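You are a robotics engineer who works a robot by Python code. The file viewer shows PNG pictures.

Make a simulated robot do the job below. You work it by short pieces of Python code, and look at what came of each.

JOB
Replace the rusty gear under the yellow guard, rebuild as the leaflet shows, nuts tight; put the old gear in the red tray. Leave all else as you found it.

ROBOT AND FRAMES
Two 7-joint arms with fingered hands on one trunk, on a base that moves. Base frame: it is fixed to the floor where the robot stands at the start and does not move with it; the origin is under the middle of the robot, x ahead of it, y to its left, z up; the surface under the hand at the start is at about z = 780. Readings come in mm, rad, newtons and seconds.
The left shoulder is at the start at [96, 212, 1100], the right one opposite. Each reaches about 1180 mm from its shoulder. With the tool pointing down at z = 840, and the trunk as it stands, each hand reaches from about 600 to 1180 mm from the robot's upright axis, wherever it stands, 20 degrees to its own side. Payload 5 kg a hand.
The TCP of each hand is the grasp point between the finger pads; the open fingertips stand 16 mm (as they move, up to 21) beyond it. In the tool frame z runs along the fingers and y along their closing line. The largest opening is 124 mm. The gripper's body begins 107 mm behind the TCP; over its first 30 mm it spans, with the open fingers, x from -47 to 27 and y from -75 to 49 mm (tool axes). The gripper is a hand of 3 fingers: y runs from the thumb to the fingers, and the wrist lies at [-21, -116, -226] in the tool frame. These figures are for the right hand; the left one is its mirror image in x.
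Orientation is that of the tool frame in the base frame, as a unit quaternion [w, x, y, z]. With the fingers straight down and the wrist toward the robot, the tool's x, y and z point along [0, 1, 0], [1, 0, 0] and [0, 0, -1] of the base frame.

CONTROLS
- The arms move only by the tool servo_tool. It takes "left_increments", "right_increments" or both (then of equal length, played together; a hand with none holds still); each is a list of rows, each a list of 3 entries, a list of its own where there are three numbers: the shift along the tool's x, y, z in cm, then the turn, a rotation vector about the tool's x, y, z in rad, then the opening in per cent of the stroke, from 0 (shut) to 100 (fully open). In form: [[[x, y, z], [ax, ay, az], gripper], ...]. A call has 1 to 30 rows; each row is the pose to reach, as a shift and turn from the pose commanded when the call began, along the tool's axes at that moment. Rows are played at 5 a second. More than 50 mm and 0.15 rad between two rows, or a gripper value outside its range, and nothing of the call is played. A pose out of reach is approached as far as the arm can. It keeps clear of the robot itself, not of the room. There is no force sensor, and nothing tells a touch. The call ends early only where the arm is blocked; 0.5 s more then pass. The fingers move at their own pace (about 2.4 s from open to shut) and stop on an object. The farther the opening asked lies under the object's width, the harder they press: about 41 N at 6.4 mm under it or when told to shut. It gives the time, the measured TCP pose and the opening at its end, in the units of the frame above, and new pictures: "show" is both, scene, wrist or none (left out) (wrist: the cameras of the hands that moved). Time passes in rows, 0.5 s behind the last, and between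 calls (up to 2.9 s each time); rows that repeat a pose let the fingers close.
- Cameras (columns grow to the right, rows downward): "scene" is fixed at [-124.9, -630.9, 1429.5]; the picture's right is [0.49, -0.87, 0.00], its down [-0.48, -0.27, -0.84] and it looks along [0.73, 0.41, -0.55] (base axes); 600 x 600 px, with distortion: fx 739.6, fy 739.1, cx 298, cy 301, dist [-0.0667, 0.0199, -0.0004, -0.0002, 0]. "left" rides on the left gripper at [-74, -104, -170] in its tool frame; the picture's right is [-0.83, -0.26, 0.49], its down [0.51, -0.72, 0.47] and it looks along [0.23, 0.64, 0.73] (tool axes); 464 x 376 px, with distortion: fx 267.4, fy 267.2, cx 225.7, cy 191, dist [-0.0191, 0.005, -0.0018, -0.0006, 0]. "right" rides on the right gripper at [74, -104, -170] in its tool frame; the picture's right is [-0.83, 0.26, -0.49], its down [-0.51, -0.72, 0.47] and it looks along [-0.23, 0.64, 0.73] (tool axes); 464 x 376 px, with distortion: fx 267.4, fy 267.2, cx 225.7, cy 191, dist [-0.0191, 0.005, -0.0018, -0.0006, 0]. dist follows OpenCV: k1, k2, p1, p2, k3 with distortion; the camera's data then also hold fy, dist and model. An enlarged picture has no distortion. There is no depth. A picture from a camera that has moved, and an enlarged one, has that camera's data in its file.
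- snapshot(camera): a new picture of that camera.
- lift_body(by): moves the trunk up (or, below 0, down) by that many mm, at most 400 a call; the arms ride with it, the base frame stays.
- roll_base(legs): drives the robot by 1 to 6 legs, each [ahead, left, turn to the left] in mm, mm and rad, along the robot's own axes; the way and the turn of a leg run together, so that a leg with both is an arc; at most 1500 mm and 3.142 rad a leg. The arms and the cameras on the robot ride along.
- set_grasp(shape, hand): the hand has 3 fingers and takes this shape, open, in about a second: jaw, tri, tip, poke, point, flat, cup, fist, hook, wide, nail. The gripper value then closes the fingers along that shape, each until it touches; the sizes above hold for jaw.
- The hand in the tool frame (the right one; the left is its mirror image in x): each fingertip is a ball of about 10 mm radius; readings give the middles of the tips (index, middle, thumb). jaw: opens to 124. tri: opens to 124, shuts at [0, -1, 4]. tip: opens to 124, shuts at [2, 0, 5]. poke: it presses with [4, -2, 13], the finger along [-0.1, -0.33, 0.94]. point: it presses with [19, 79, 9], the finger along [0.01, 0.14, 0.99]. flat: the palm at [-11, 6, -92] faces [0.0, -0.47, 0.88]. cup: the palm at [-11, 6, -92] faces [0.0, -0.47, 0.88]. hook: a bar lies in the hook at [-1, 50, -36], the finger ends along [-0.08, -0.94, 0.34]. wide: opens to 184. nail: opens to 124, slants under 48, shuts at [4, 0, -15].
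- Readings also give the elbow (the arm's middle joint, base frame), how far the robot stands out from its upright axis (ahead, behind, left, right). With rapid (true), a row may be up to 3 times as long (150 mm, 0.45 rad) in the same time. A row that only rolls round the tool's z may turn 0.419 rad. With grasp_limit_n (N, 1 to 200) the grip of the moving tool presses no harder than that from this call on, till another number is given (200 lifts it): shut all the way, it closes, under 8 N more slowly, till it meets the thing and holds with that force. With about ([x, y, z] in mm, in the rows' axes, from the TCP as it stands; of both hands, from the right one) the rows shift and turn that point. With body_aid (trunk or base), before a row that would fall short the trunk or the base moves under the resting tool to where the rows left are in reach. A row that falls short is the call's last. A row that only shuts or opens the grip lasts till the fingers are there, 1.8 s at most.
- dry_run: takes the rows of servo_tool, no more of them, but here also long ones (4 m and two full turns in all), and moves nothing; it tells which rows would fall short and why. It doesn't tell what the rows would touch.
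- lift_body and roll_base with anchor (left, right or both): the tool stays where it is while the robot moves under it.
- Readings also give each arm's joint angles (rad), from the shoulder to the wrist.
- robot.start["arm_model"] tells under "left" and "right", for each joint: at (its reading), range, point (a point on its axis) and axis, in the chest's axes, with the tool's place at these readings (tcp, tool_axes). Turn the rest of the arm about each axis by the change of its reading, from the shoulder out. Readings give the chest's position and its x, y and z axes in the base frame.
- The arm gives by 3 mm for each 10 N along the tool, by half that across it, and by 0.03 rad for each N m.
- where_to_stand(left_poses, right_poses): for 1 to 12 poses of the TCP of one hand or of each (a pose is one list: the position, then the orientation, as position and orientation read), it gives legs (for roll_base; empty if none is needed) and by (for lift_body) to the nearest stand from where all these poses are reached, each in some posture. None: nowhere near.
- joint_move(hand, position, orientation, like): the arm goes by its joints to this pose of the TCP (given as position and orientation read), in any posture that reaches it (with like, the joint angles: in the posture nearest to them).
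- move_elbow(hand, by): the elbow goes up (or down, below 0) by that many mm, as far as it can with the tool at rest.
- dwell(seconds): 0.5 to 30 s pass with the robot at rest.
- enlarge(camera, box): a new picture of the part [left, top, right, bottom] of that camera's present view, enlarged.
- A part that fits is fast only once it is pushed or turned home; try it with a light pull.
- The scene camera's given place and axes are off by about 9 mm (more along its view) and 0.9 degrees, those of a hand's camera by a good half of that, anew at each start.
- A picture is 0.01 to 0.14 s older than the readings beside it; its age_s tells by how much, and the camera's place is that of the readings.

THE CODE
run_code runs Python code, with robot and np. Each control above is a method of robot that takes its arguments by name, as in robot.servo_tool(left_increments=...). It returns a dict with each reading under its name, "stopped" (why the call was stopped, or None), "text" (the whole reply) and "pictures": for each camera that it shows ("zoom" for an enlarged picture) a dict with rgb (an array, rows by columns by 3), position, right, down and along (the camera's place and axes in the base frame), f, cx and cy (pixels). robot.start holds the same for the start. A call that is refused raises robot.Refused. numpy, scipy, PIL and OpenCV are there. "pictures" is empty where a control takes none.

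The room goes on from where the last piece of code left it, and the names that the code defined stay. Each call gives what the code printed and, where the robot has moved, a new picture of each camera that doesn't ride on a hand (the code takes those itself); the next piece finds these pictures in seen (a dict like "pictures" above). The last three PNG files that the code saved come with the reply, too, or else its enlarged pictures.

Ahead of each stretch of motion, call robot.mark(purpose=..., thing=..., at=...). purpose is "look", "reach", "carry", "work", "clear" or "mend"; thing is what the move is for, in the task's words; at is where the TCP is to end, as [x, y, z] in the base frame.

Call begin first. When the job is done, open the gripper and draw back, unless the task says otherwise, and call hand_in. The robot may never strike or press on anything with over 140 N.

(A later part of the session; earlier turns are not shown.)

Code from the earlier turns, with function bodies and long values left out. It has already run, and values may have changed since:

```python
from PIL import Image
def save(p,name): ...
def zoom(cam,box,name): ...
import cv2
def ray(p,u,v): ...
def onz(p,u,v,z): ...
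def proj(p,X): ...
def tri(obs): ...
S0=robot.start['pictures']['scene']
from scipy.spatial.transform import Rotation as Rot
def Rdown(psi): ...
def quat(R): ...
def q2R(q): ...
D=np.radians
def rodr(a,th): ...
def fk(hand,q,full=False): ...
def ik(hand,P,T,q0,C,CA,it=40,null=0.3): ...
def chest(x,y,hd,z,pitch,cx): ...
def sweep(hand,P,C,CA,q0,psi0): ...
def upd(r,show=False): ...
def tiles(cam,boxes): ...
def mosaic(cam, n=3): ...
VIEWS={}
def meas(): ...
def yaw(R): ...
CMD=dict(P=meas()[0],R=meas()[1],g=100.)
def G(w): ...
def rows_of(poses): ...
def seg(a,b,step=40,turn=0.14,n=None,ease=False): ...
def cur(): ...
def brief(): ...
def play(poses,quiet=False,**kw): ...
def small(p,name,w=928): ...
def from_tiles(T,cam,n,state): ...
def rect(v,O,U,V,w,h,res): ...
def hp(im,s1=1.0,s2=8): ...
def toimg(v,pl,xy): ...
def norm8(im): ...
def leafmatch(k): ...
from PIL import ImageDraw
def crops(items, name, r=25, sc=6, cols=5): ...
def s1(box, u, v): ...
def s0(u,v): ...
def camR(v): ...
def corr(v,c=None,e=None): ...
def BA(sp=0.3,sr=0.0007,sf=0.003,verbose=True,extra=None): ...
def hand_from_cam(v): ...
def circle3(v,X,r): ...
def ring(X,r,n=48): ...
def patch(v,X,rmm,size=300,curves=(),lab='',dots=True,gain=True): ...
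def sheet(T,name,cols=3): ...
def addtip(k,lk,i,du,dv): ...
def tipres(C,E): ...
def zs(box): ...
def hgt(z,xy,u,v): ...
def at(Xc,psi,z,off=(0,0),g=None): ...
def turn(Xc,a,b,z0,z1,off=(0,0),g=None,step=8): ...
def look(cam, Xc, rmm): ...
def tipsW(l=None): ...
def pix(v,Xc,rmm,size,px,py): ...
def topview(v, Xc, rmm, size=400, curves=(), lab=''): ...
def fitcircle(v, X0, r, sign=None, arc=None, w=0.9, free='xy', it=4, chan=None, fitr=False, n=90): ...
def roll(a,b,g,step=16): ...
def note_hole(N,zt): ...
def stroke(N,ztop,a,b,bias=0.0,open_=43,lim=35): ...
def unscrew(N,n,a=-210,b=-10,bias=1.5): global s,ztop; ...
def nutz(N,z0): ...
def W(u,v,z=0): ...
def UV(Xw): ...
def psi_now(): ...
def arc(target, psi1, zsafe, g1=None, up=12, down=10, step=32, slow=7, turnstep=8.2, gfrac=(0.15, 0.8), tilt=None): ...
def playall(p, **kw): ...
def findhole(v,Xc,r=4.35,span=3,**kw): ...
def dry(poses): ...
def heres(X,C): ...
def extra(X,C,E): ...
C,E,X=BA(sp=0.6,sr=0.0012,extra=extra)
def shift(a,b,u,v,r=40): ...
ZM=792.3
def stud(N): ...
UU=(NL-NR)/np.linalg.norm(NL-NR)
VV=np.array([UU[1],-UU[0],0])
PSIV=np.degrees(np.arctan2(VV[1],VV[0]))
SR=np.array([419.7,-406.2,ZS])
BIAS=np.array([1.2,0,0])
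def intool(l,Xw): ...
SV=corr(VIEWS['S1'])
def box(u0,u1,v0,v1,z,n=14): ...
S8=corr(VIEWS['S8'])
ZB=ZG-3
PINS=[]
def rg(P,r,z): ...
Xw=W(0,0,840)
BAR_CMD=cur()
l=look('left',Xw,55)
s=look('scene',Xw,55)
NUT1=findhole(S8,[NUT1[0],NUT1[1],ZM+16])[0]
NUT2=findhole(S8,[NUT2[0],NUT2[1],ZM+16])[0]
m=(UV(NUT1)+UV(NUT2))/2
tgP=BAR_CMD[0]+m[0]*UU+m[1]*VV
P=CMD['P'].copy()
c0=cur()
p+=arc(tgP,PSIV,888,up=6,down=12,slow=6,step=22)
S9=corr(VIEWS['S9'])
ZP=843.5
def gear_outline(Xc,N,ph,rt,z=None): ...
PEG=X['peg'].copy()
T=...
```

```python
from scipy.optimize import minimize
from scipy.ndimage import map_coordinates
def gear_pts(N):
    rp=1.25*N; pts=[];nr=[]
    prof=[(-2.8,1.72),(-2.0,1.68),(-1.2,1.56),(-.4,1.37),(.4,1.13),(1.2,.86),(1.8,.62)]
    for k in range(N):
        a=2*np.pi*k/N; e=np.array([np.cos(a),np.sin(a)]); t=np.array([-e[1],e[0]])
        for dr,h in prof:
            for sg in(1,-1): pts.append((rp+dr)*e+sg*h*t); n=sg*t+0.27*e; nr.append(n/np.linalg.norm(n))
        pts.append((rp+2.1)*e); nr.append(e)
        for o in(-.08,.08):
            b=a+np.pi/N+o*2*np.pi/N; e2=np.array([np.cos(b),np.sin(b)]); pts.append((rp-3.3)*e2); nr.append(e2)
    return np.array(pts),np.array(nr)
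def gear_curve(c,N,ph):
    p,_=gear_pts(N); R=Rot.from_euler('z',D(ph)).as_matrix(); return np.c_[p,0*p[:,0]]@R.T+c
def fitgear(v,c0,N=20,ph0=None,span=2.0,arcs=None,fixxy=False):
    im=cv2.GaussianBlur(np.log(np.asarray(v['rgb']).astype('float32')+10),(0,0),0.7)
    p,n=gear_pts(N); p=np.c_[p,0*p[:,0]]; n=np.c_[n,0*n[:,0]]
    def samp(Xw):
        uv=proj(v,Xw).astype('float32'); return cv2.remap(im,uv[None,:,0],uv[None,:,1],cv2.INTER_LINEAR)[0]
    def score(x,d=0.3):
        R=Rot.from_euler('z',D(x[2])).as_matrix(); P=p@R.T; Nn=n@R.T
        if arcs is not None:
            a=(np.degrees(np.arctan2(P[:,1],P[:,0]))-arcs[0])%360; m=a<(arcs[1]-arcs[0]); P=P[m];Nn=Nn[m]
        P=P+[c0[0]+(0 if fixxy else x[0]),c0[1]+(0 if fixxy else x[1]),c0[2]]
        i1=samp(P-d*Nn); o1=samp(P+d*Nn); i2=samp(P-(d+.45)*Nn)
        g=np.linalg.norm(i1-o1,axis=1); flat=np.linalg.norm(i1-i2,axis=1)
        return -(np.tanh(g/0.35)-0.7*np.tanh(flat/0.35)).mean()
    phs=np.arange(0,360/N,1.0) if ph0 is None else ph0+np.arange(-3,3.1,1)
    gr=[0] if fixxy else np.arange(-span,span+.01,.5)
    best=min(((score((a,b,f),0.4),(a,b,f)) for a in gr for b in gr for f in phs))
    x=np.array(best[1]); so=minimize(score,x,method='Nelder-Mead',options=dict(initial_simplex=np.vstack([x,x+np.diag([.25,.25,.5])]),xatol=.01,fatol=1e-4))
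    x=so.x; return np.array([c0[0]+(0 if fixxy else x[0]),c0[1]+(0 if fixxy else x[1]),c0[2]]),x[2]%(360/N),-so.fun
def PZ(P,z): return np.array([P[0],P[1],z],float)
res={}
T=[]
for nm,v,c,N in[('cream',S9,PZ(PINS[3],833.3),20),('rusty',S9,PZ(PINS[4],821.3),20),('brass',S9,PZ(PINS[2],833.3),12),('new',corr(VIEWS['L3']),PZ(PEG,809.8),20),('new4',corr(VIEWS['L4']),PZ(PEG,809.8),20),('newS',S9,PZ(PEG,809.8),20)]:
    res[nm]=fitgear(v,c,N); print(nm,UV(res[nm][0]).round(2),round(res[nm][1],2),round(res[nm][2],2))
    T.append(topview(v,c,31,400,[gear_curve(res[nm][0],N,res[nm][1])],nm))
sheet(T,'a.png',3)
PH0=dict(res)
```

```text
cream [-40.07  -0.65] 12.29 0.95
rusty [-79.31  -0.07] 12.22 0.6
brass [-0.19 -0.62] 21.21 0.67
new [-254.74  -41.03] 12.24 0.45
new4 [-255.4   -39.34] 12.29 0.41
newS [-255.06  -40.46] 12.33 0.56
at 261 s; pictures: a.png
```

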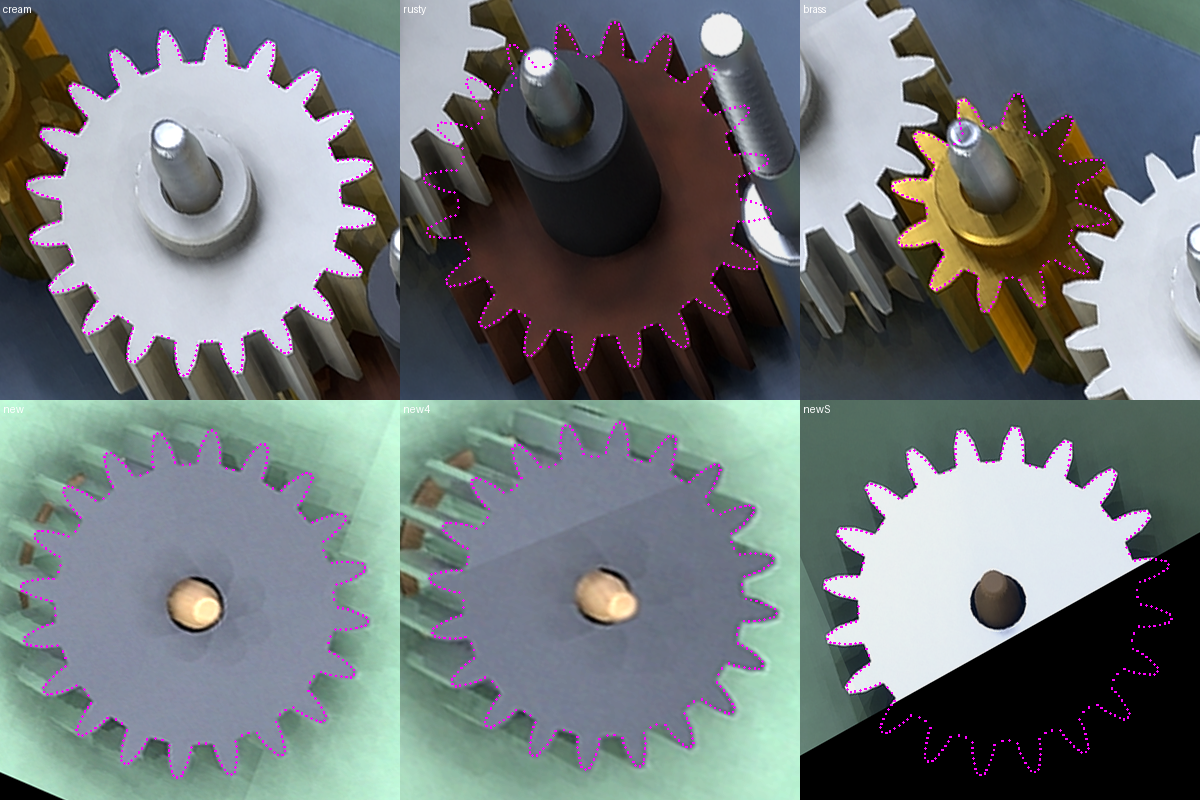

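```python
PSIG=PSIV-9; OFFG=(-0.2,0.3)
P4=W(-39.9,-0.25); P5=W(-79.9,-0.25)
tg=at(P4,PSIG,836,OFFG)
robot.mark(purpose='reach',thing='cream gear over the rusty one',at=[float(x) for x in tg[0]])
play(arc(tg[0]+BIAS,PSIG,885,g1=G(69),up=20,down=24,slow=12,step=36,gfrac=(0.1,0.5)))
Xw=PZ(P4,833); l=look('left',Xw,55); s=look('scene',Xw,55)
g=fitgear(l,Xw,ph0=12.3,span=3); print(UV(g[0]),g[1:],intool(l,g[0]).round(2))
sheet([patch(v,Xw,55,500,[proj(v,gear_curve(g[0],20,g[1]))]+[circle3(v,t,10) for t in tipsW(l)]) for v in(l,s)],'a.png',2)
```

```text
t 263.6 P [ 451.6 -333.   835.5] yaw -32.6 meas-cmd [-0.8  0.5 -0.5] [-0.006  0.003 -0.002] w 66.0 tips [[-12.8, 44.0, 5.0], [11.8, 44.3, 4.5], [0.5, -44.5, 3.4]] q [1.384, 0.492, -1.705, 1.932, 0.412, -1.356, 1.564] elb [517.9, 155.1, 1151.8]
[-39.15957852  -0.1724063 ] (np.float64(12.222250473014235), np.float64(0.6317408680915833)) [-0.23 -0.63  1.96]
at 264 s; pictures: scene, a.png
```

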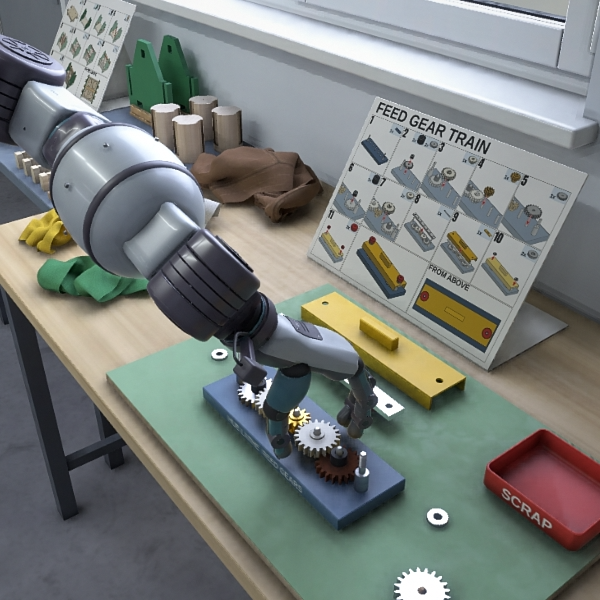

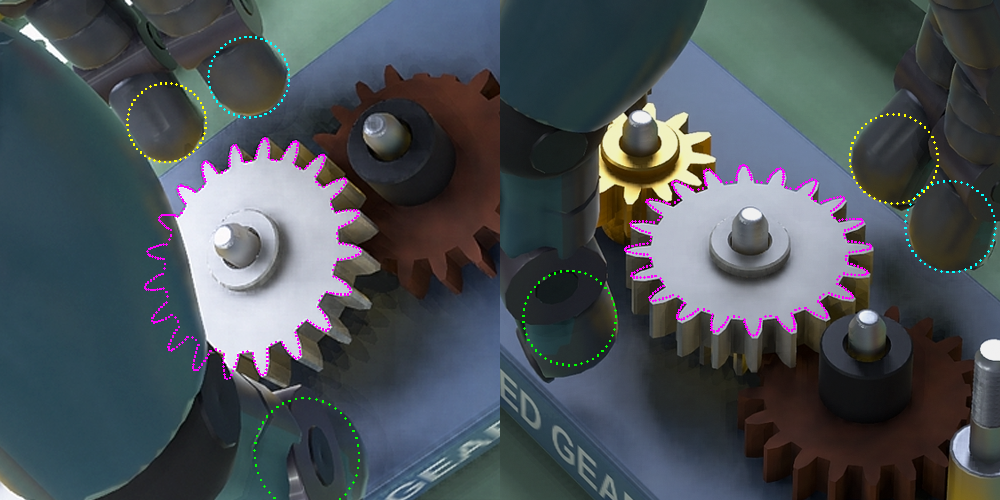

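```python
P=CMD['P'].copy(); P[2]=832.8
play(seg(cur(),(P,CMD['R'],CMD['g']),n=1)+[(P,CMD['R'],0)]*3,grasp_limit_n=15)
CREAM_CMD=cur()
l=look('left',Xw,55); s=look('scene',Xw,55); LC0=l
g=fitgear(l,Xw,ph0=12.3,span=3); print(UV(g[0]),g[1:],intool(l,g[0]).round(2)); g2=fitgear(s,Xw,ph0=12.3); print(UV(g2[0]),g2[1:])
T=[patch(v,Xw,55,450,[proj(v,gear_curve(gg[0],20,gg[1]))]) for v,gg in((l,g),(s,g2))]
PCR=W(-108,108)
robot.mark(purpose='carry',thing='cream gear, to the mat',at=[float(PCR[0]),float(PCR[1]),814.])
P=CMD['P'].copy(); P[2]+=38
play(seg(cur(),(P,CMD['R'],0),step=4.8))
l=look('left',Xw+[0,0,25],60); s=look('scene',Xw+[0,0,15],60); LC1=l
T+=[patch(v,Xw+[0,0,20],55,450) for v in(l,s)]
sheet(T,'a.png',2)
```

```text
t 265.4 P [ 450.7 -333.4  832.6] yaw -32.6 meas-cmd [-1.7  0.1 -0.2] [-0.005  0.002 -0.002] w 44.3 tips [[-11.6, 29.9, 5.4], [11.8, 32.7, 4.5], [0.5, -33.8, 3.7]] q [1.389, 0.49, -1.719, 1.927, 0.412, -1.347, 1.574] elb [518.8, 150.9, 1151.1]
[-38.38641773   0.04091881] (np.float64(11.388974360834172), np.float64(0.56194007396698)) [-0.51 -0.01 -0.8 ]
[-39.60137385   0.25114731] (np.float64(11.10565085453196), np.float64(0.806182324886322))
t 267.5 P [ 451.5 -333.5  870. ] yaw -32.6 meas-cmd [-0.9  0.  -0.8] [-0.005  0.002 -0.002] w 44.4 tips [[-12.2, 31.9, 4.5], [11.8, 32.7, 4.5], [0.5, -33.8, 3.7]] q [1.431, 0.504, -1.691, 1.979, 0.464, -1.393, 1.56] elb [525.9, 153.7, 1171.7]
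at 267 s; pictures: scene, a.png
```

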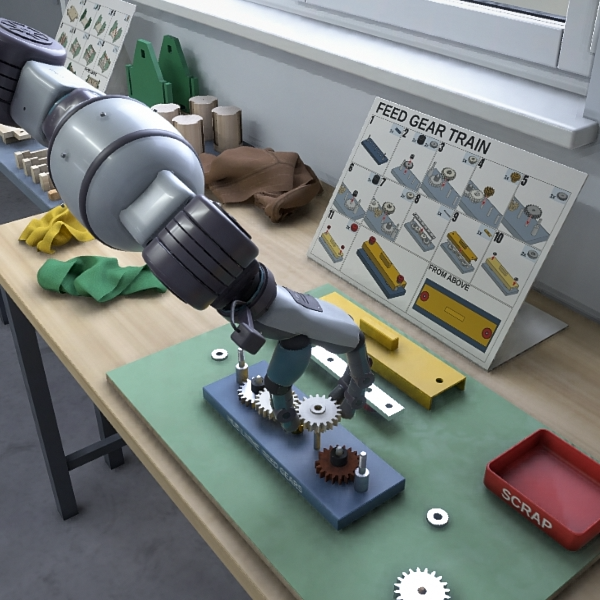

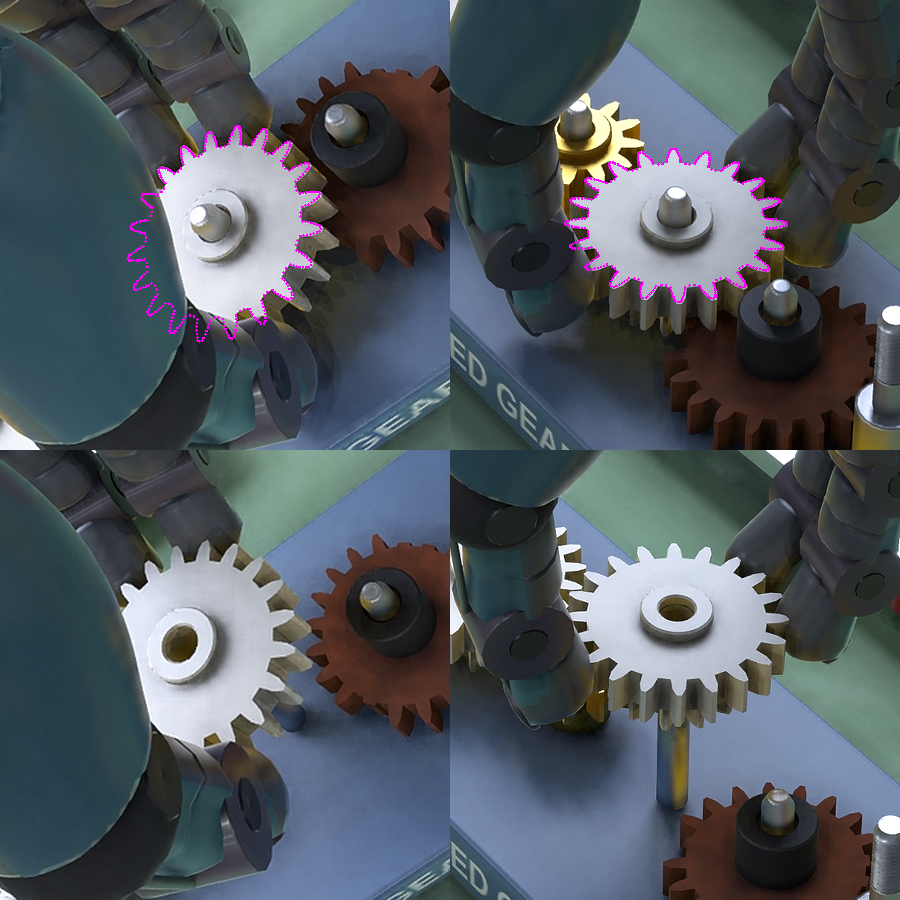

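```python
tgP=CREAM_CMD[0]+(-108+39.9)*UU+(108+.25)*VV; tgP[2]=814.0
play(arc(tgP,PSIG,880,up=6,down=14,slow=7,step=28)); CREAM_SET=cur()
Xw=W(-108,108,814.3); s=look('scene',Xw,55); g2=fitgear(s,Xw,ph0=11.5,span=3); print(UV(g2[0]),g2[1:])
T=[patch(s,Xw,50,450,[proj(s,gear_curve(g2[0],20,g2[1]))])]
robot.mark(purpose='clear',thing='cream gear',at=[float(x) for x in CMD['P']+[0,0,25]])
play([(CMD['P'].copy(),CMD['R'],G(67))],quiet=True)
s=look('scene',Xw,55); g2=fitgear(s,Xw,ph0=11.5,span=3); print(UV(g2[0]),g2[1:]); CREAM_AT=g2
T+=[patch(s,Xw,50,450,[proj(s,gear_curve(g2[0],20,g2[1]))])]
s=look('scene',PZ(P5,825),50)
for nm,c,N in[('rusty',PZ(P5,821.8),20),('brass',PZ(PINS[2],833),12)]:
    g=fitgear(s if N==20 else look('scene',c,40),c,N); print(nm,UV(g[0]).round(2),g[1:])
sheet(T,'a.png',2); zoom('scene',[280,400,380,500],'b.png');
```

```text
t 270.0 P [ 523.4 -439.3  813.9] yaw -32.6 meas-cmd [-0.7  0.1 -0.1] [-0.006  0.003 -0.002] w 44.4 tips [[-12.2, 31.9, 4.5], [11.8, 32.7, 4.5], [0.5, -33.8, 3.7]] q [1.414, 0.309, -1.679, 1.557, 0.503, -1.194, 1.449] elb [506.1, 64.9, 1152.3]
[-108.57871029  107.96900055] (np.float64(10.869965899407706), np.float64(0.6250211596488953))
[-108.81947036  106.66279377] (np.float64(11.627477174922785), np.float64(0.945909321308136))
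rusty [-79.66  -0.34] (np.float64(12.190095860476918), np.float64(0.7232140302658081))
brass [ 0.28 -0.29] (np.float64(21.34365124494149), np.float64(0.8880488872528076))
at 271 s; pictures: scene, a.png, b.png
```

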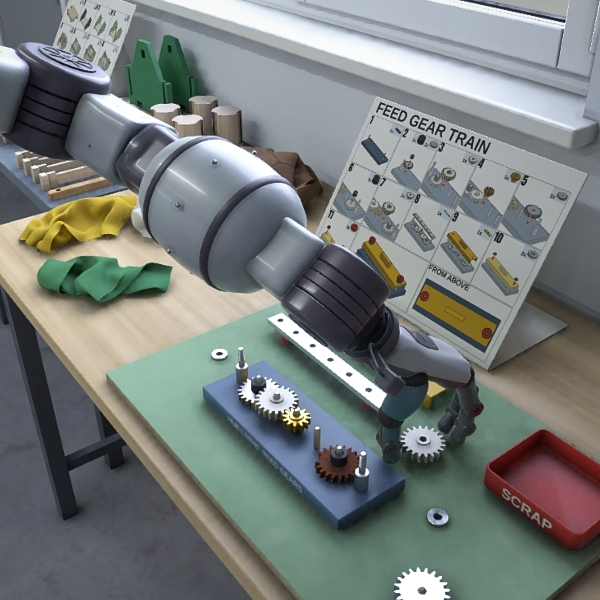

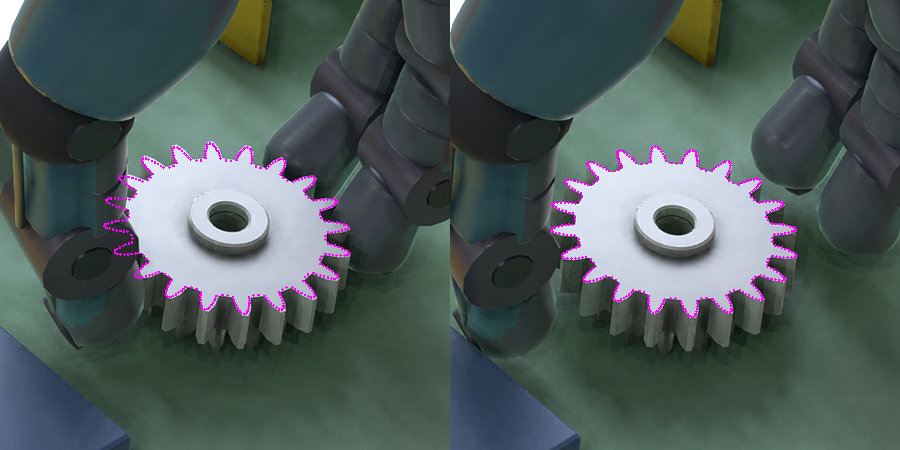

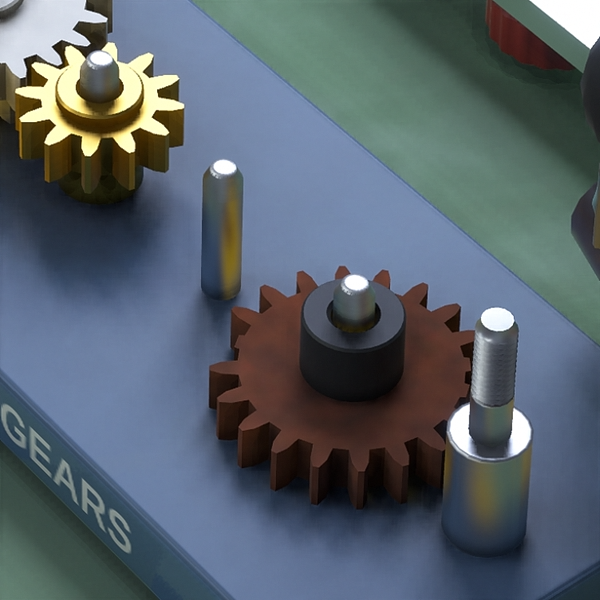

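```python
OFFS=(-0.2,1.2)
tg=at(P5,PSIG,840,OFFS)
robot.mark(purpose='reach',thing='black spacer on the rusty gear',at=[float(x) for x in tg[0]])
play(arc(tg[0]+BIAS,PSIG,884,g1=G(32),up=24,down=20,slow=12,step=32,gfrac=(0.1,0.6)))
Xw=PZ(P5,835.3); l=look('left',Xw,45); s=look('scene',Xw,45)
c=findhole(l,PZ(P5,ZP),2.0,sign=None); print(c[1],UV(c[0]),intool(l,c[0]).round(2))
sheet([patch(v,Xw,40,500,[proj(v,ring(c[0],2)),proj(v,rg(c[0],10,835.3))]+[circle3(v,t,10) for t in tipsW(l)]) for v in(l,s)],'a.png',2)
```

```text
t 274.1 P [ 434.5 -369.4  839.6] yaw -32.6 meas-cmd [-1.   0.3 -0.4] [-0.001  0.002 -0.002] w 29.2 tips [[-11.7, 25.4, 5.0], [12.6, 25.1, 5.1], [0.2, -26.1, 4.0]] q [1.395, 0.408, -1.709, 1.88, 0.438, -1.382, 1.581] elb [512.8, 109.3, 1149.9]
0.6 [-79.20596369   0.36200442] [ 0.17  1.85 -3.52]
at 274 s; pictures: scene, a.png
```

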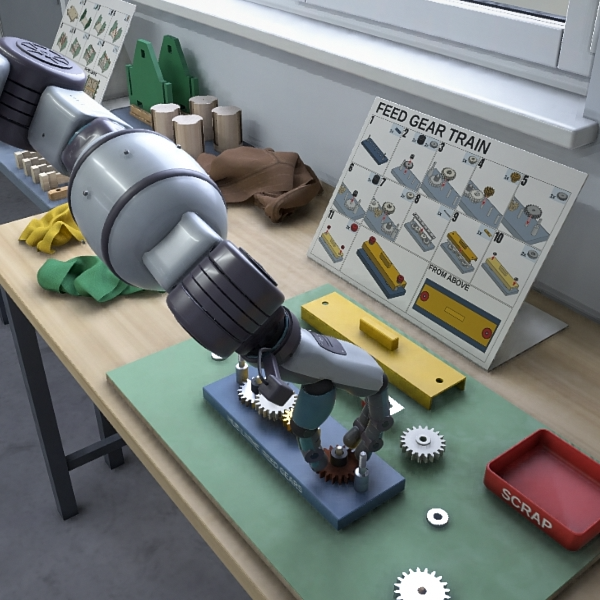

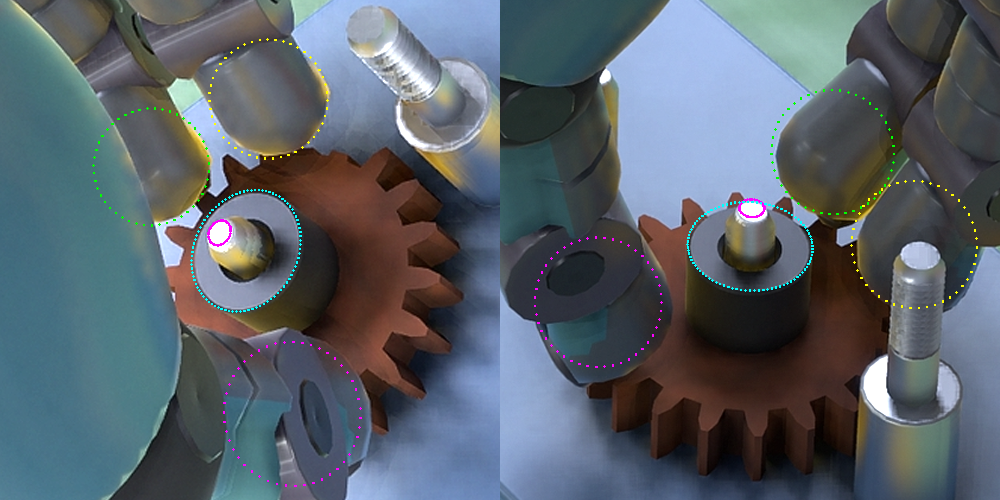

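```python
P=CMD['P'].copy(); P[2]=837.2
play(seg(cur(),(P,CMD['R'],CMD['g']),n=1)+[(P,CMD['R'],0)]*3,grasp_limit_n=10)
SP_CMD=cur()
PSP=W(-178,-20)
robot.mark(purpose='carry',thing='black spacer, to the mat',at=[float(PSP[0]),float(PSP[1]),808.])
P=CMD['P'].copy(); P[2]+=27
play(seg(cur(),(P,CMD['R'],0),step=5.4))
l=look('left',Xw+[0,0,20],45); s=look('scene',Xw+[0,0,20],45)
sheet([patch(v,Xw+[0,0,15],40,450,[proj(v,rg(P5,10,835.3+26.5))]) for v in(l,s)],'a.png',2)
```

```text
t 275.6 P [ 433.7 -370.   838.6] yaw -32.6 meas-cmd [-1.8 -0.3  1.4] [-0.003  0.001 -0.002] w 16.7 tips [[-12.1, 19.6, 5.9], [12.5, 18.2, 4.3], [0.0, -21.0, 4.2]] q [1.391, 0.408, -1.709, 1.878, 0.435, -1.379, 1.581] elb [511.9, 112.1, 1149.1]
t 277.1 P [ 435.2 -369.3  862.4] yaw -32.6 meas-cmd [-0.3  0.4 -1.8] [-0.002  0.004 -0.002] w 12.6 tips [[-12.1, 13.7, 4.3], [13.0, 15.4, 3.9], [-0.7, -15.1, 3.1]] q [1.421, 0.415, -1.693, 1.911, 0.468, -1.408, 1.576] elb [516.2, 114.9, 1163.7]
at 277 s; pictures: scene, a.png
```

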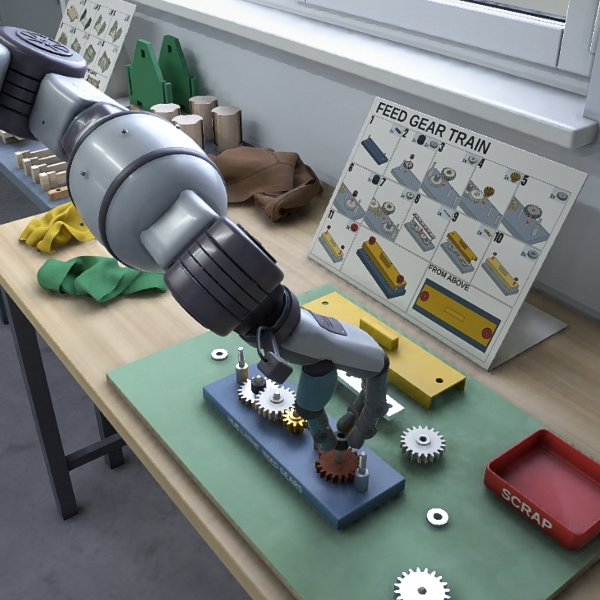

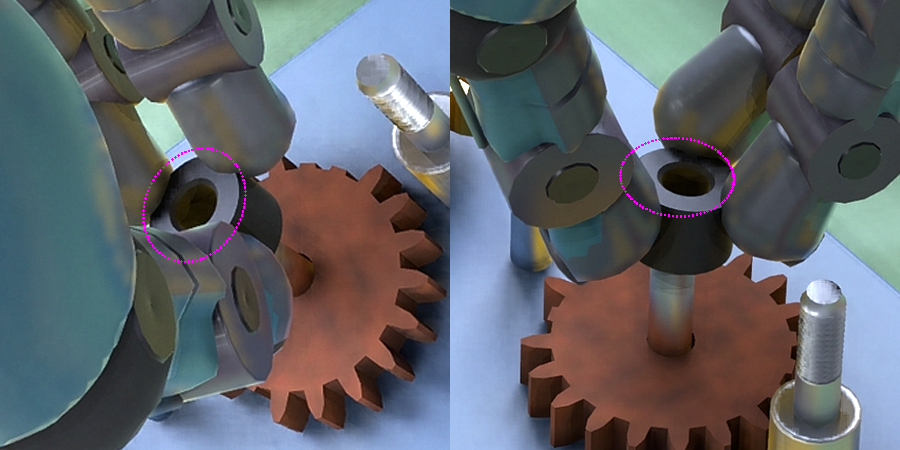

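```python
tgP=SP_CMD[0]+(-178+79.9)*UU+(-20+.25)*VV; tgP[2]=808.6
play(arc(tgP,PSIG,892,up=20,down=40,slow=10,step=28)[:-1]+[(tgP+[0,0,3],Rdown(D(PSIG)),0),(tgP,Rdown(D(PSIG)),0)]); SP_SET=cur()
Xw=PZ(PSP,ZM+14); l=look('left',Xw,45); s=look('scene',Xw,45)
T=[patch(v,Xw,35,400,[proj(v,ring(Xw,10)),proj(v,ring(Xw-[0,0,14],10))]) for v in(l,s)]
sheet(T,'a.png',2)
```

```text
t 280.2 P [ 376.7 -452.   809. ] yaw -32.6 meas-cmd [-1.3 -0.5  0.4] [-0.004  0.003 -0.002] w 11.3 tips [[-11.8, 12.5, 5.2], [13.2, 14.2, 2.6], [-0.1, -14.7, 2.6]] q [1.36, 0.197, -1.73, 1.712, 0.415, -1.412, 1.63] elb [475.7, 20.0, 1119.6]
at 280 s; pictures: scene, a.png
```

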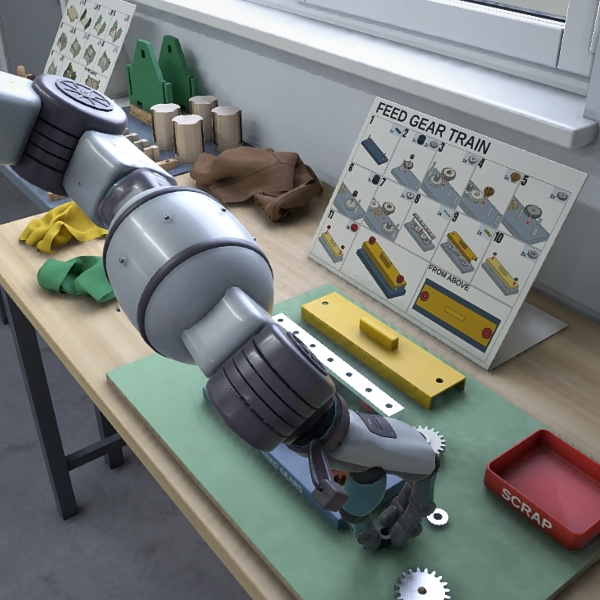

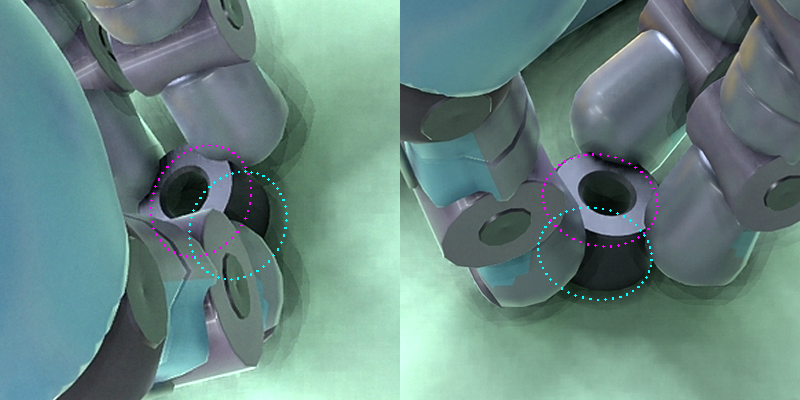

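```python
robot.mark(purpose='clear',thing='black spacer',at=[float(x) for x in CMD['P']+[0,0,25]])
play([(CMD['P'].copy(),CMD['R'],G(31))],quiet=True)
s=look('scene',Xw,45); T=[patch(s,Xw,35,400,[proj(s,ring(Xw,10)),proj(s,ring(Xw-[0,0,14],10))])]
tg=at(P5,PSIG,829,OFFG)
robot.mark(purpose='reach',thing='rusty gear',at=[float(x) for x in tg[0]])
play(arc(tg[0]+BIAS,PSIG,892,g1=G(69),up=36,down=36,slow=12,step=28,gfrac=(0.0,0.6)))
Xw=PZ(P5,821.6); l=look('left',Xw,55); s=look('scene',Xw,55)
g=fitgear(l,Xw,ph0=12.3,span=3); print(UV(g[0]),g[1:],intool(l,g[0]).round(2))
T+=[patch(v,Xw,55,400,[proj(v,gear_curve(g[0],20,g[1]))]+[circle3(v,t,10) for t in tipsW(l)]) for v in(l,s)]
sheet(T,'a.png',3)
```

```text
t 285.0 P [ 435.1 -371.2  829.3] yaw -32.6 meas-cmd [-1.2 -1.   0.3] [ 0.001  0.003 -0.002] w 66.6 tips [[-13.1, 42.2, 4.8], [11.7, 44.4, 4.7], [0.2, -45.6, 4.5]] q [1.382, 0.407, -1.71, 1.866, 0.424, -1.372, 1.58] elb [509.8, 110.0, 1143.3]
[-80.28445656  -0.18829968] (np.float64(11.959926541511756), np.float64(0.5502954721450806)) [-0.84 -0.72  5.69]
at 285 s; pictures: scene, a.png
```

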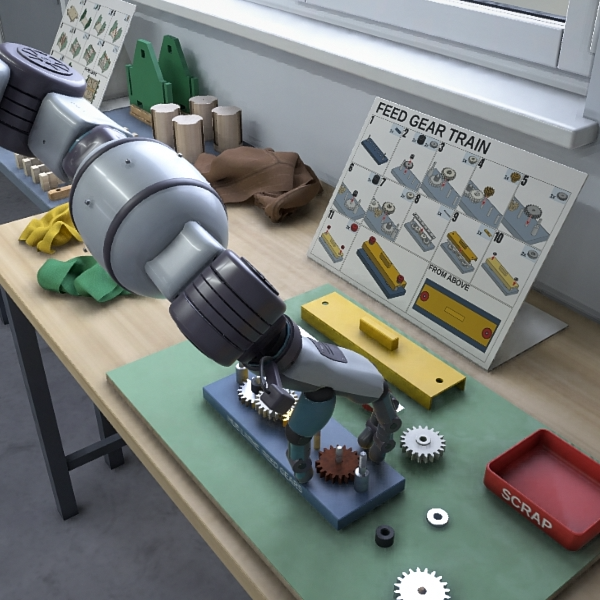

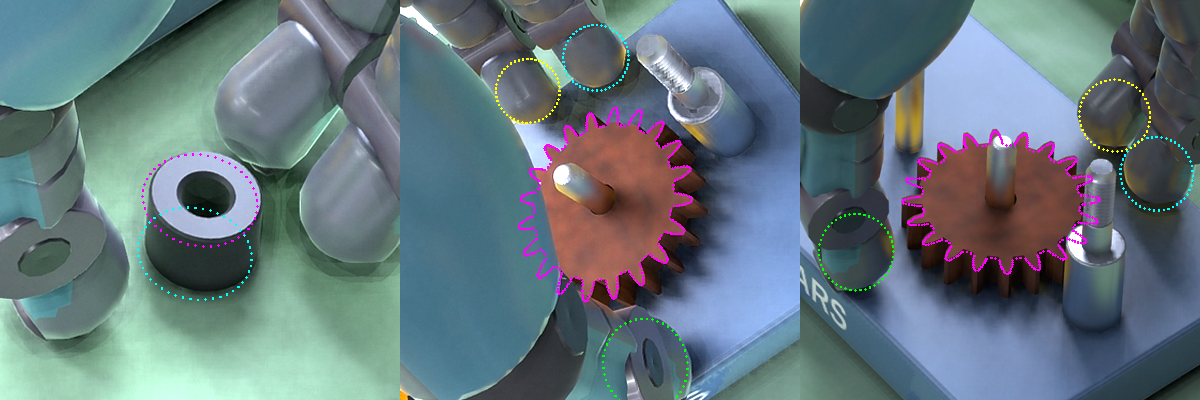

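```python
P=CMD['P'].copy(); P[2]=826.4
play(seg(cur(),(P,CMD['R'],CMD['g']),n=1)+[(P,CMD['R'],0)]*4,grasp_limit_n=20)
RUST_CMD=cur(); LR0=look('left',Xw,55)
robot.mark(purpose='carry',thing='rusty gear, to the red tray',at=[535.,-597.,812.])
P=CMD['P'].copy(); P[2]+=38
play(seg(cur(),(P,CMD['R'],0),step=5.5))
l=look('left',Xw+[0,0,30],55); s=look('scene',Xw+[0,0,25],55)
sheet([patch(v,Xw+[0,0,25],55,400) for v in(l,s)],'a.png',2)
v3=corr(VIEWS['L3']); v2=corr(VIEWS['L2'])
c1=tri([(v3,494*2,432*2),(v2,1408,1165),(SV,*proj(SV,onz(corr(dict(S0,cam='scene')),544,431,815))[0])]); print(c1,UV(c1[0]))
zr=c1[0][2]
for u,v in[(494,432),(601,444),(633,316),(527,316)]: print(UV(onz(v3,2*u,2*v,zr)).round(1))
Image.fromarray(np.hstack([topview(v,W(-247,183,zr),90,450,[box(-310,-184,133,233,zr)]) for v in(v3,SV)])).save('b.png')
```

```text
t 286.6 P [ 436.  -371.2  829. ] yaw -32.6 meas-cmd [-0.3 -1.   2.6] [-0.002 -0.001 -0.002] w 39.2 tips [[-13.1, 26.6, 5.3], [11.9, 32.7, 5.4], [1.0, -34.5, 4.5]] q [1.381, 0.407, -1.707, 1.864, 0.421, -1.368, 1.58] elb [510.2, 112.7, 1141.3]
t 288.5 P [ 434.3 -370.3  863.2] yaw -32.5 meas-cmd [-2.  -0.1 -1.2] [-0.002  0.004 -0.004] w 3.9 tips [[-11.7, 7.4, 5.8], [12.2, 11.7, 5.2], [0.2, -15.6, 4.2]] q [1.415, 0.414, -1.681, 1.913, 0.466, -1.417, 1.567] elb [519.1, 110.5, 1158.9]
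(array([ 605.02314166, -563.43725252,  815.01473807]), [2.4446072299299573, 1.1041512925618338, 2.0243247601901326]) [-188.26266173  232.80792814]
[-186.5  230.3]
[-188.6  126.4]
[-316.3  126.3]
[-318.3  236.4]
at 288 s; pictures: scene, a.png, b.png
```

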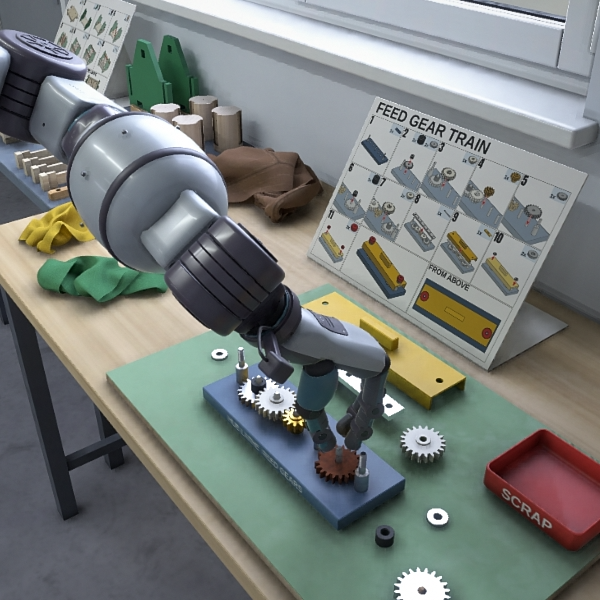

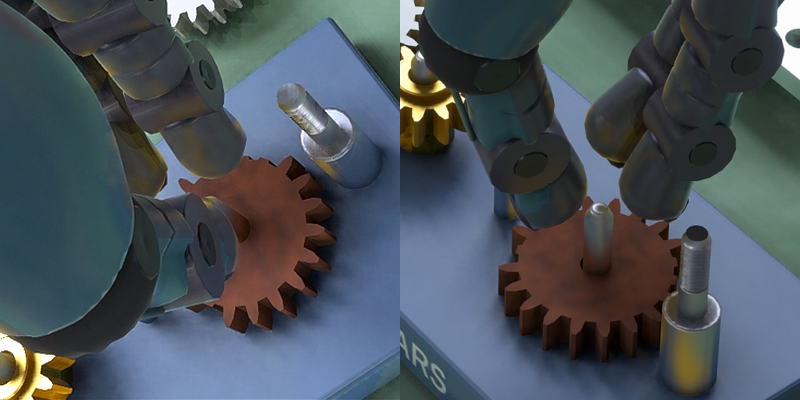

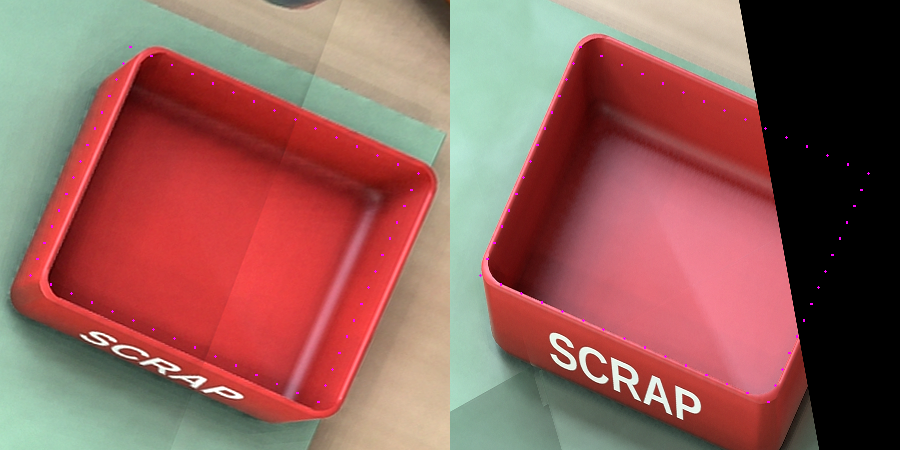

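```python
P_,R_=hand_from_cam(LR0['raw']); print(P_); st=LR0['raw']['state']
tp=[P_+R_@np.array(t) for t in st['left_fingertips']]; print([(UV(t)-UV(P5)).round(1) for t in tp],[round(t[2],1) for t in tp])
Image.fromarray(patch(LR0,Xw,48,800,[circle3(LR0,t,10) for t in tp])).save('a.png')
s=look('scene',Xw,45); g=fitgear(s,Xw,ph0=12.3); print(UV(g[0]),g[1:])
Image.fromarray(patch(s,Xw-[0,0,4],38,800,[proj(s,gear_curve(g[0],20,g[1])),proj(s,gear_outline(g[0],20,g[1],27.1,811.6)),proj(s,rg(PINS[3],4,811)),proj(s,rg(SR,8,811))])).save('b.png')
```

```text
[ 434.37198833 -370.64075267  827.4468496 ]
[array([-17.5,  23.5]), array([ 6.2, 33.4]), array([  5.8, -34.7])] [np.float64(822.2), np.float64(822.1), np.float64(822.9)]
[-79.05177355  -0.28296568] (np.float64(13.710686258704257), np.float64(0.6170564293861389))
at 288 s; pictures: a.png, b.png
```

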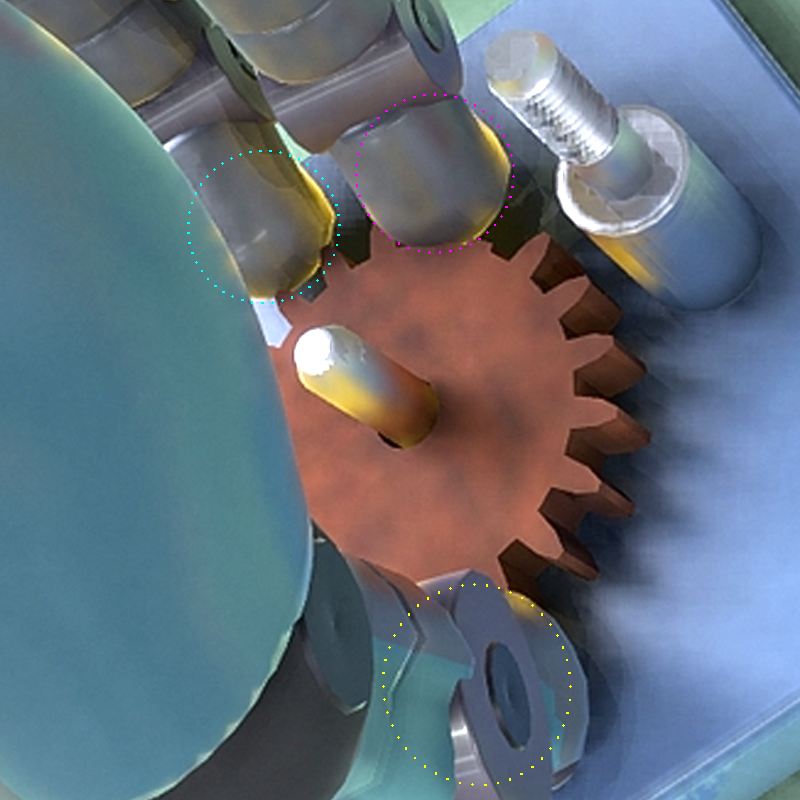

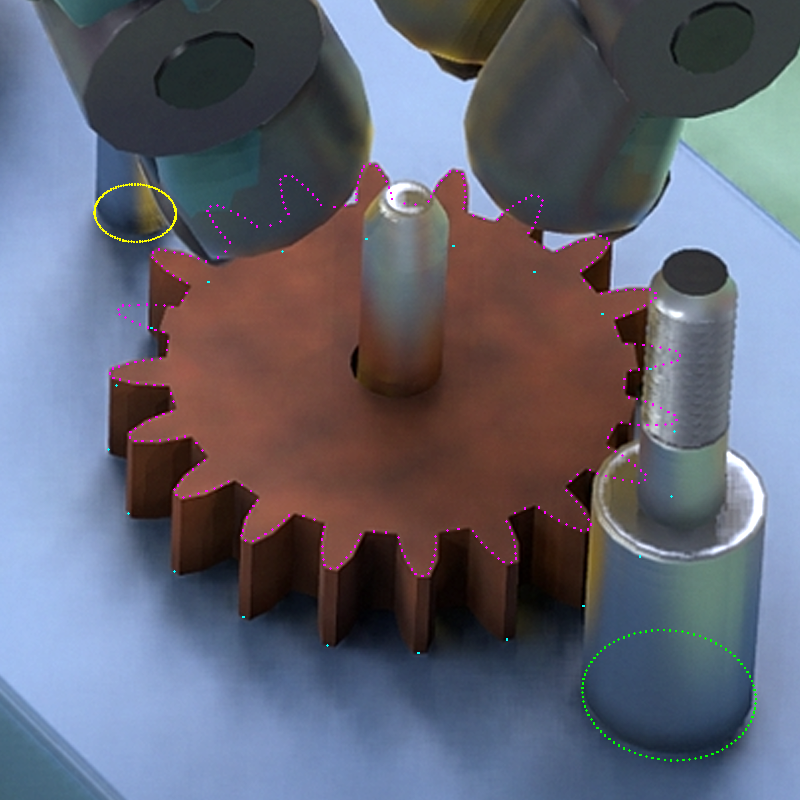

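```python
l=look('left',Xw,50); gl=fitgear(l,Xw,ph0=13.5,span=3); print(UV(gl[0]),gl[1:])
def lab_teeth(img,c,Xc,ph,rmm,size):
    I=Image.fromarray(img); d=ImageDraw.Draw(I); k=(size-1)/(2*rmm)
    for a in ph+18*np.arange(20):
        x=c[0]+31*np.cos(D(a)); y=c[1]+31*np.sin(D(a)); d.text(((rmm-(y-Xc[1]))*k-8,(rmm-(x-Xc[0]))*k-5),'%d'%round((a+180)%360-180),fill=(255,255,0))
    return np.array(I)
T=[lab_teeth(topview(v,Xw,35,400,[]),c,Xw,13.5,35,400) for v,c in((s,g[0]),(l,gl[0]),(S9,g[0]))]
sheet(T,'a.png',3)
```

```text
[-78.55240029  -0.77741006] (np.float64(13.759959602444237), np.float64(0.4936547577381134))
at 288 s; pictures: a.png
```

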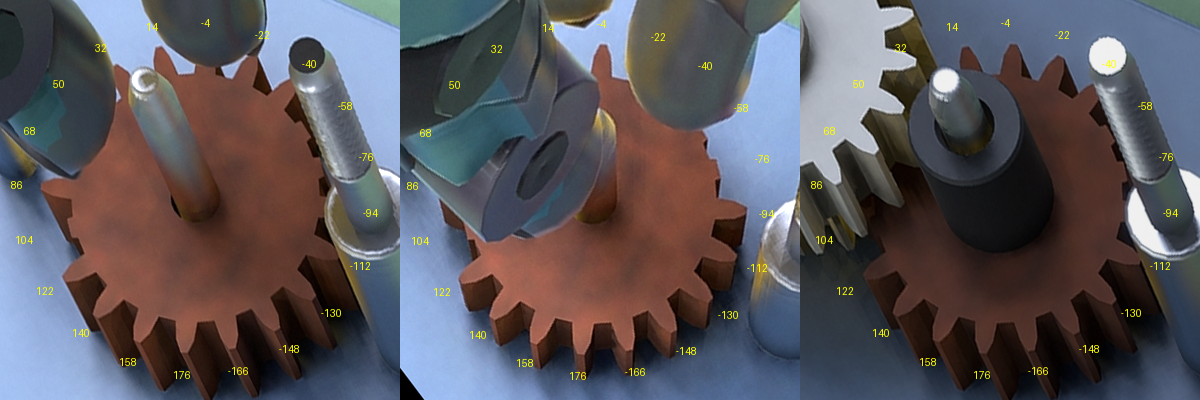

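```python
PSIR=-76.3; OFFR=(-3.6,-1.8); GR=g[0].copy()
tg=at(GR,PSIR,812,OFFR)
robot.mark(purpose='mend',thing='rusty gear: grip anew with the nail pinch',at=[float(x) for x in tg[0]])
t1=at(GR,PSIR,886,OFFR,G(20))
p=seg(cur(),(CMD['P']+[0,0,14],CMD['R'],G(10)),n=1); p+=seg(p[-1],(t1[0]+BIAS,t1[1],t1[2]))
play(p,quiet=True)
upd(robot.set_grasp(shape='nail',hand='left')); CMD['g']=100.
t2=at(GR,PSIR,856,OFFR,G(52))
play([(CMD['P'].copy(),CMD['R'],G(52))]+seg((CMD['P'],CMD['R'],G(52)),(t2[0]+BIAS,t2[1],t2[2]),n=3))
l=look('left',PZ(P5,845),65); s=look('scene',PZ(P5,850),65)
sheet([patch(v,PZ(P5,845),62,560,[circle3(v,t,10) for t in tipsW(l)]) for v in(l,s)],'a.png',2)
```

```text
t 293.7 P [ 441.7 -370.8  855.6] yaw -76.1 meas-cmd [ 1.  -0.2 -0.4] [-0.006  0.001 -0.003] w 52.3 tips [[-2.0, 36.1, -11.1], [12.7, -5.4, -55.7], [-1.9, -36.3, -12.9]] q [1.557, 0.52, -1.824, 1.854, 0.728, -0.773, 0.852] elb [542.0, 155.7, 1224.9]
at 294 s; pictures: scene, a.png
```

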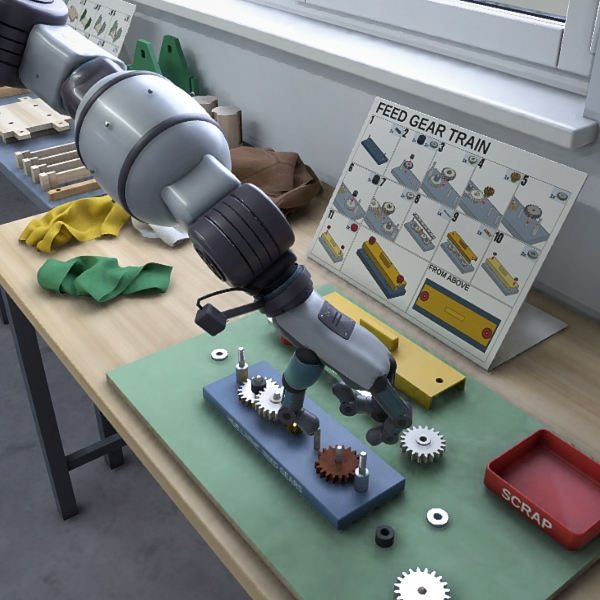

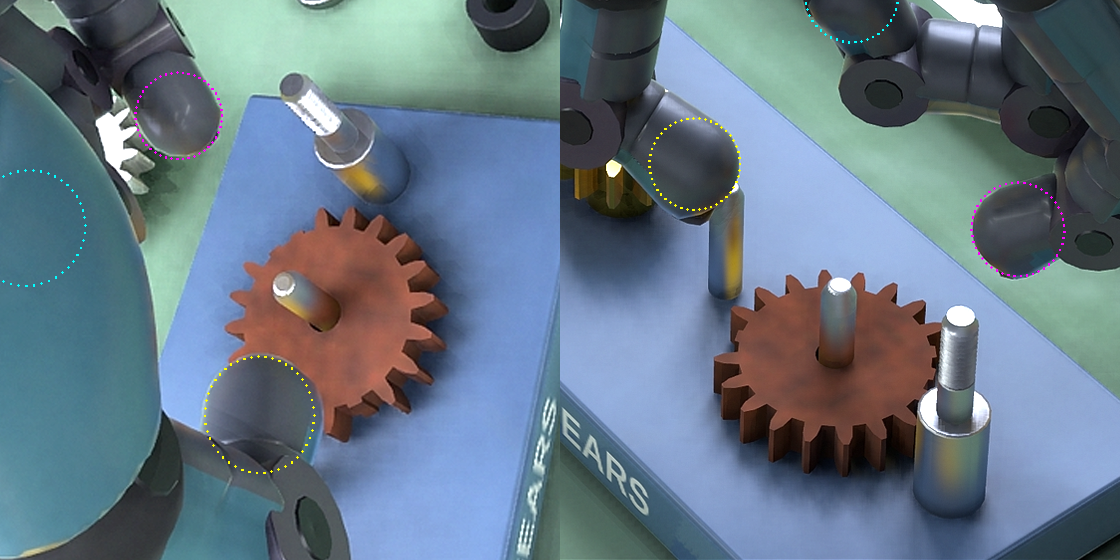

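```python
RR=Rdown(D(PSIR))@Rot.from_euler('y',D(-5)).as_matrix(); PINCH=np.array([-2.8,-0.8,-14.5])
def pinch_at(z): return PZ(GR,z)-RR@PINCH+np.array([0.6,0,0])
play(seg(cur(),(pinch_at(850),RR,G(48)),n=2)+seg((pinch_at(850),RR,G(48)),(pinch_at(828),RR,G(48)),n=3))
l=look('left',Xw,60); s=look('scene',Xw,60)
gl=fitgear(l,Xw,ph0=13.7,span=3); print(UV(gl[0]),gl[1:],intool(l,gl[0]).round(2)); print([t.round(1) for t in tipsW(l)],GR)
sheet([patch(v,PZ(P5,828),56,560,[circle3(v,t,10) for t in tipsW(l)]) for v in(l,s)],'a.png',2)
```

```text
t 295.0 P [ 436.7 -370.3  812.3] yaw -76.1 meas-cmd [-1.1 -0.2 -1. ] [-0.003  0.006 -0.004] w 48.0 tips [[-2.7, 33.8, -15.7], [13.9, -5.0, -57.5], [-3.3, -33.2, -17.0]] q [1.491, 0.518, -1.826, 1.777, 0.764, -0.668, 0.81] elb [532.9, 156.0, 1191.6]
[-78.0061544   -0.96294542] (np.float64(13.601575841448971), np.float64(0.43608468770980835)) [-2.7  -0.52 -9.08]
[array([ 444.1, -401.6,  828.3]), array([ 454.1, -359. ,  868.5]), array([ 427.5, -336.7,  829.4])] [ 435.54996307 -369.69198993  821.6       ]
at 295 s; pictures: scene, a.png
```

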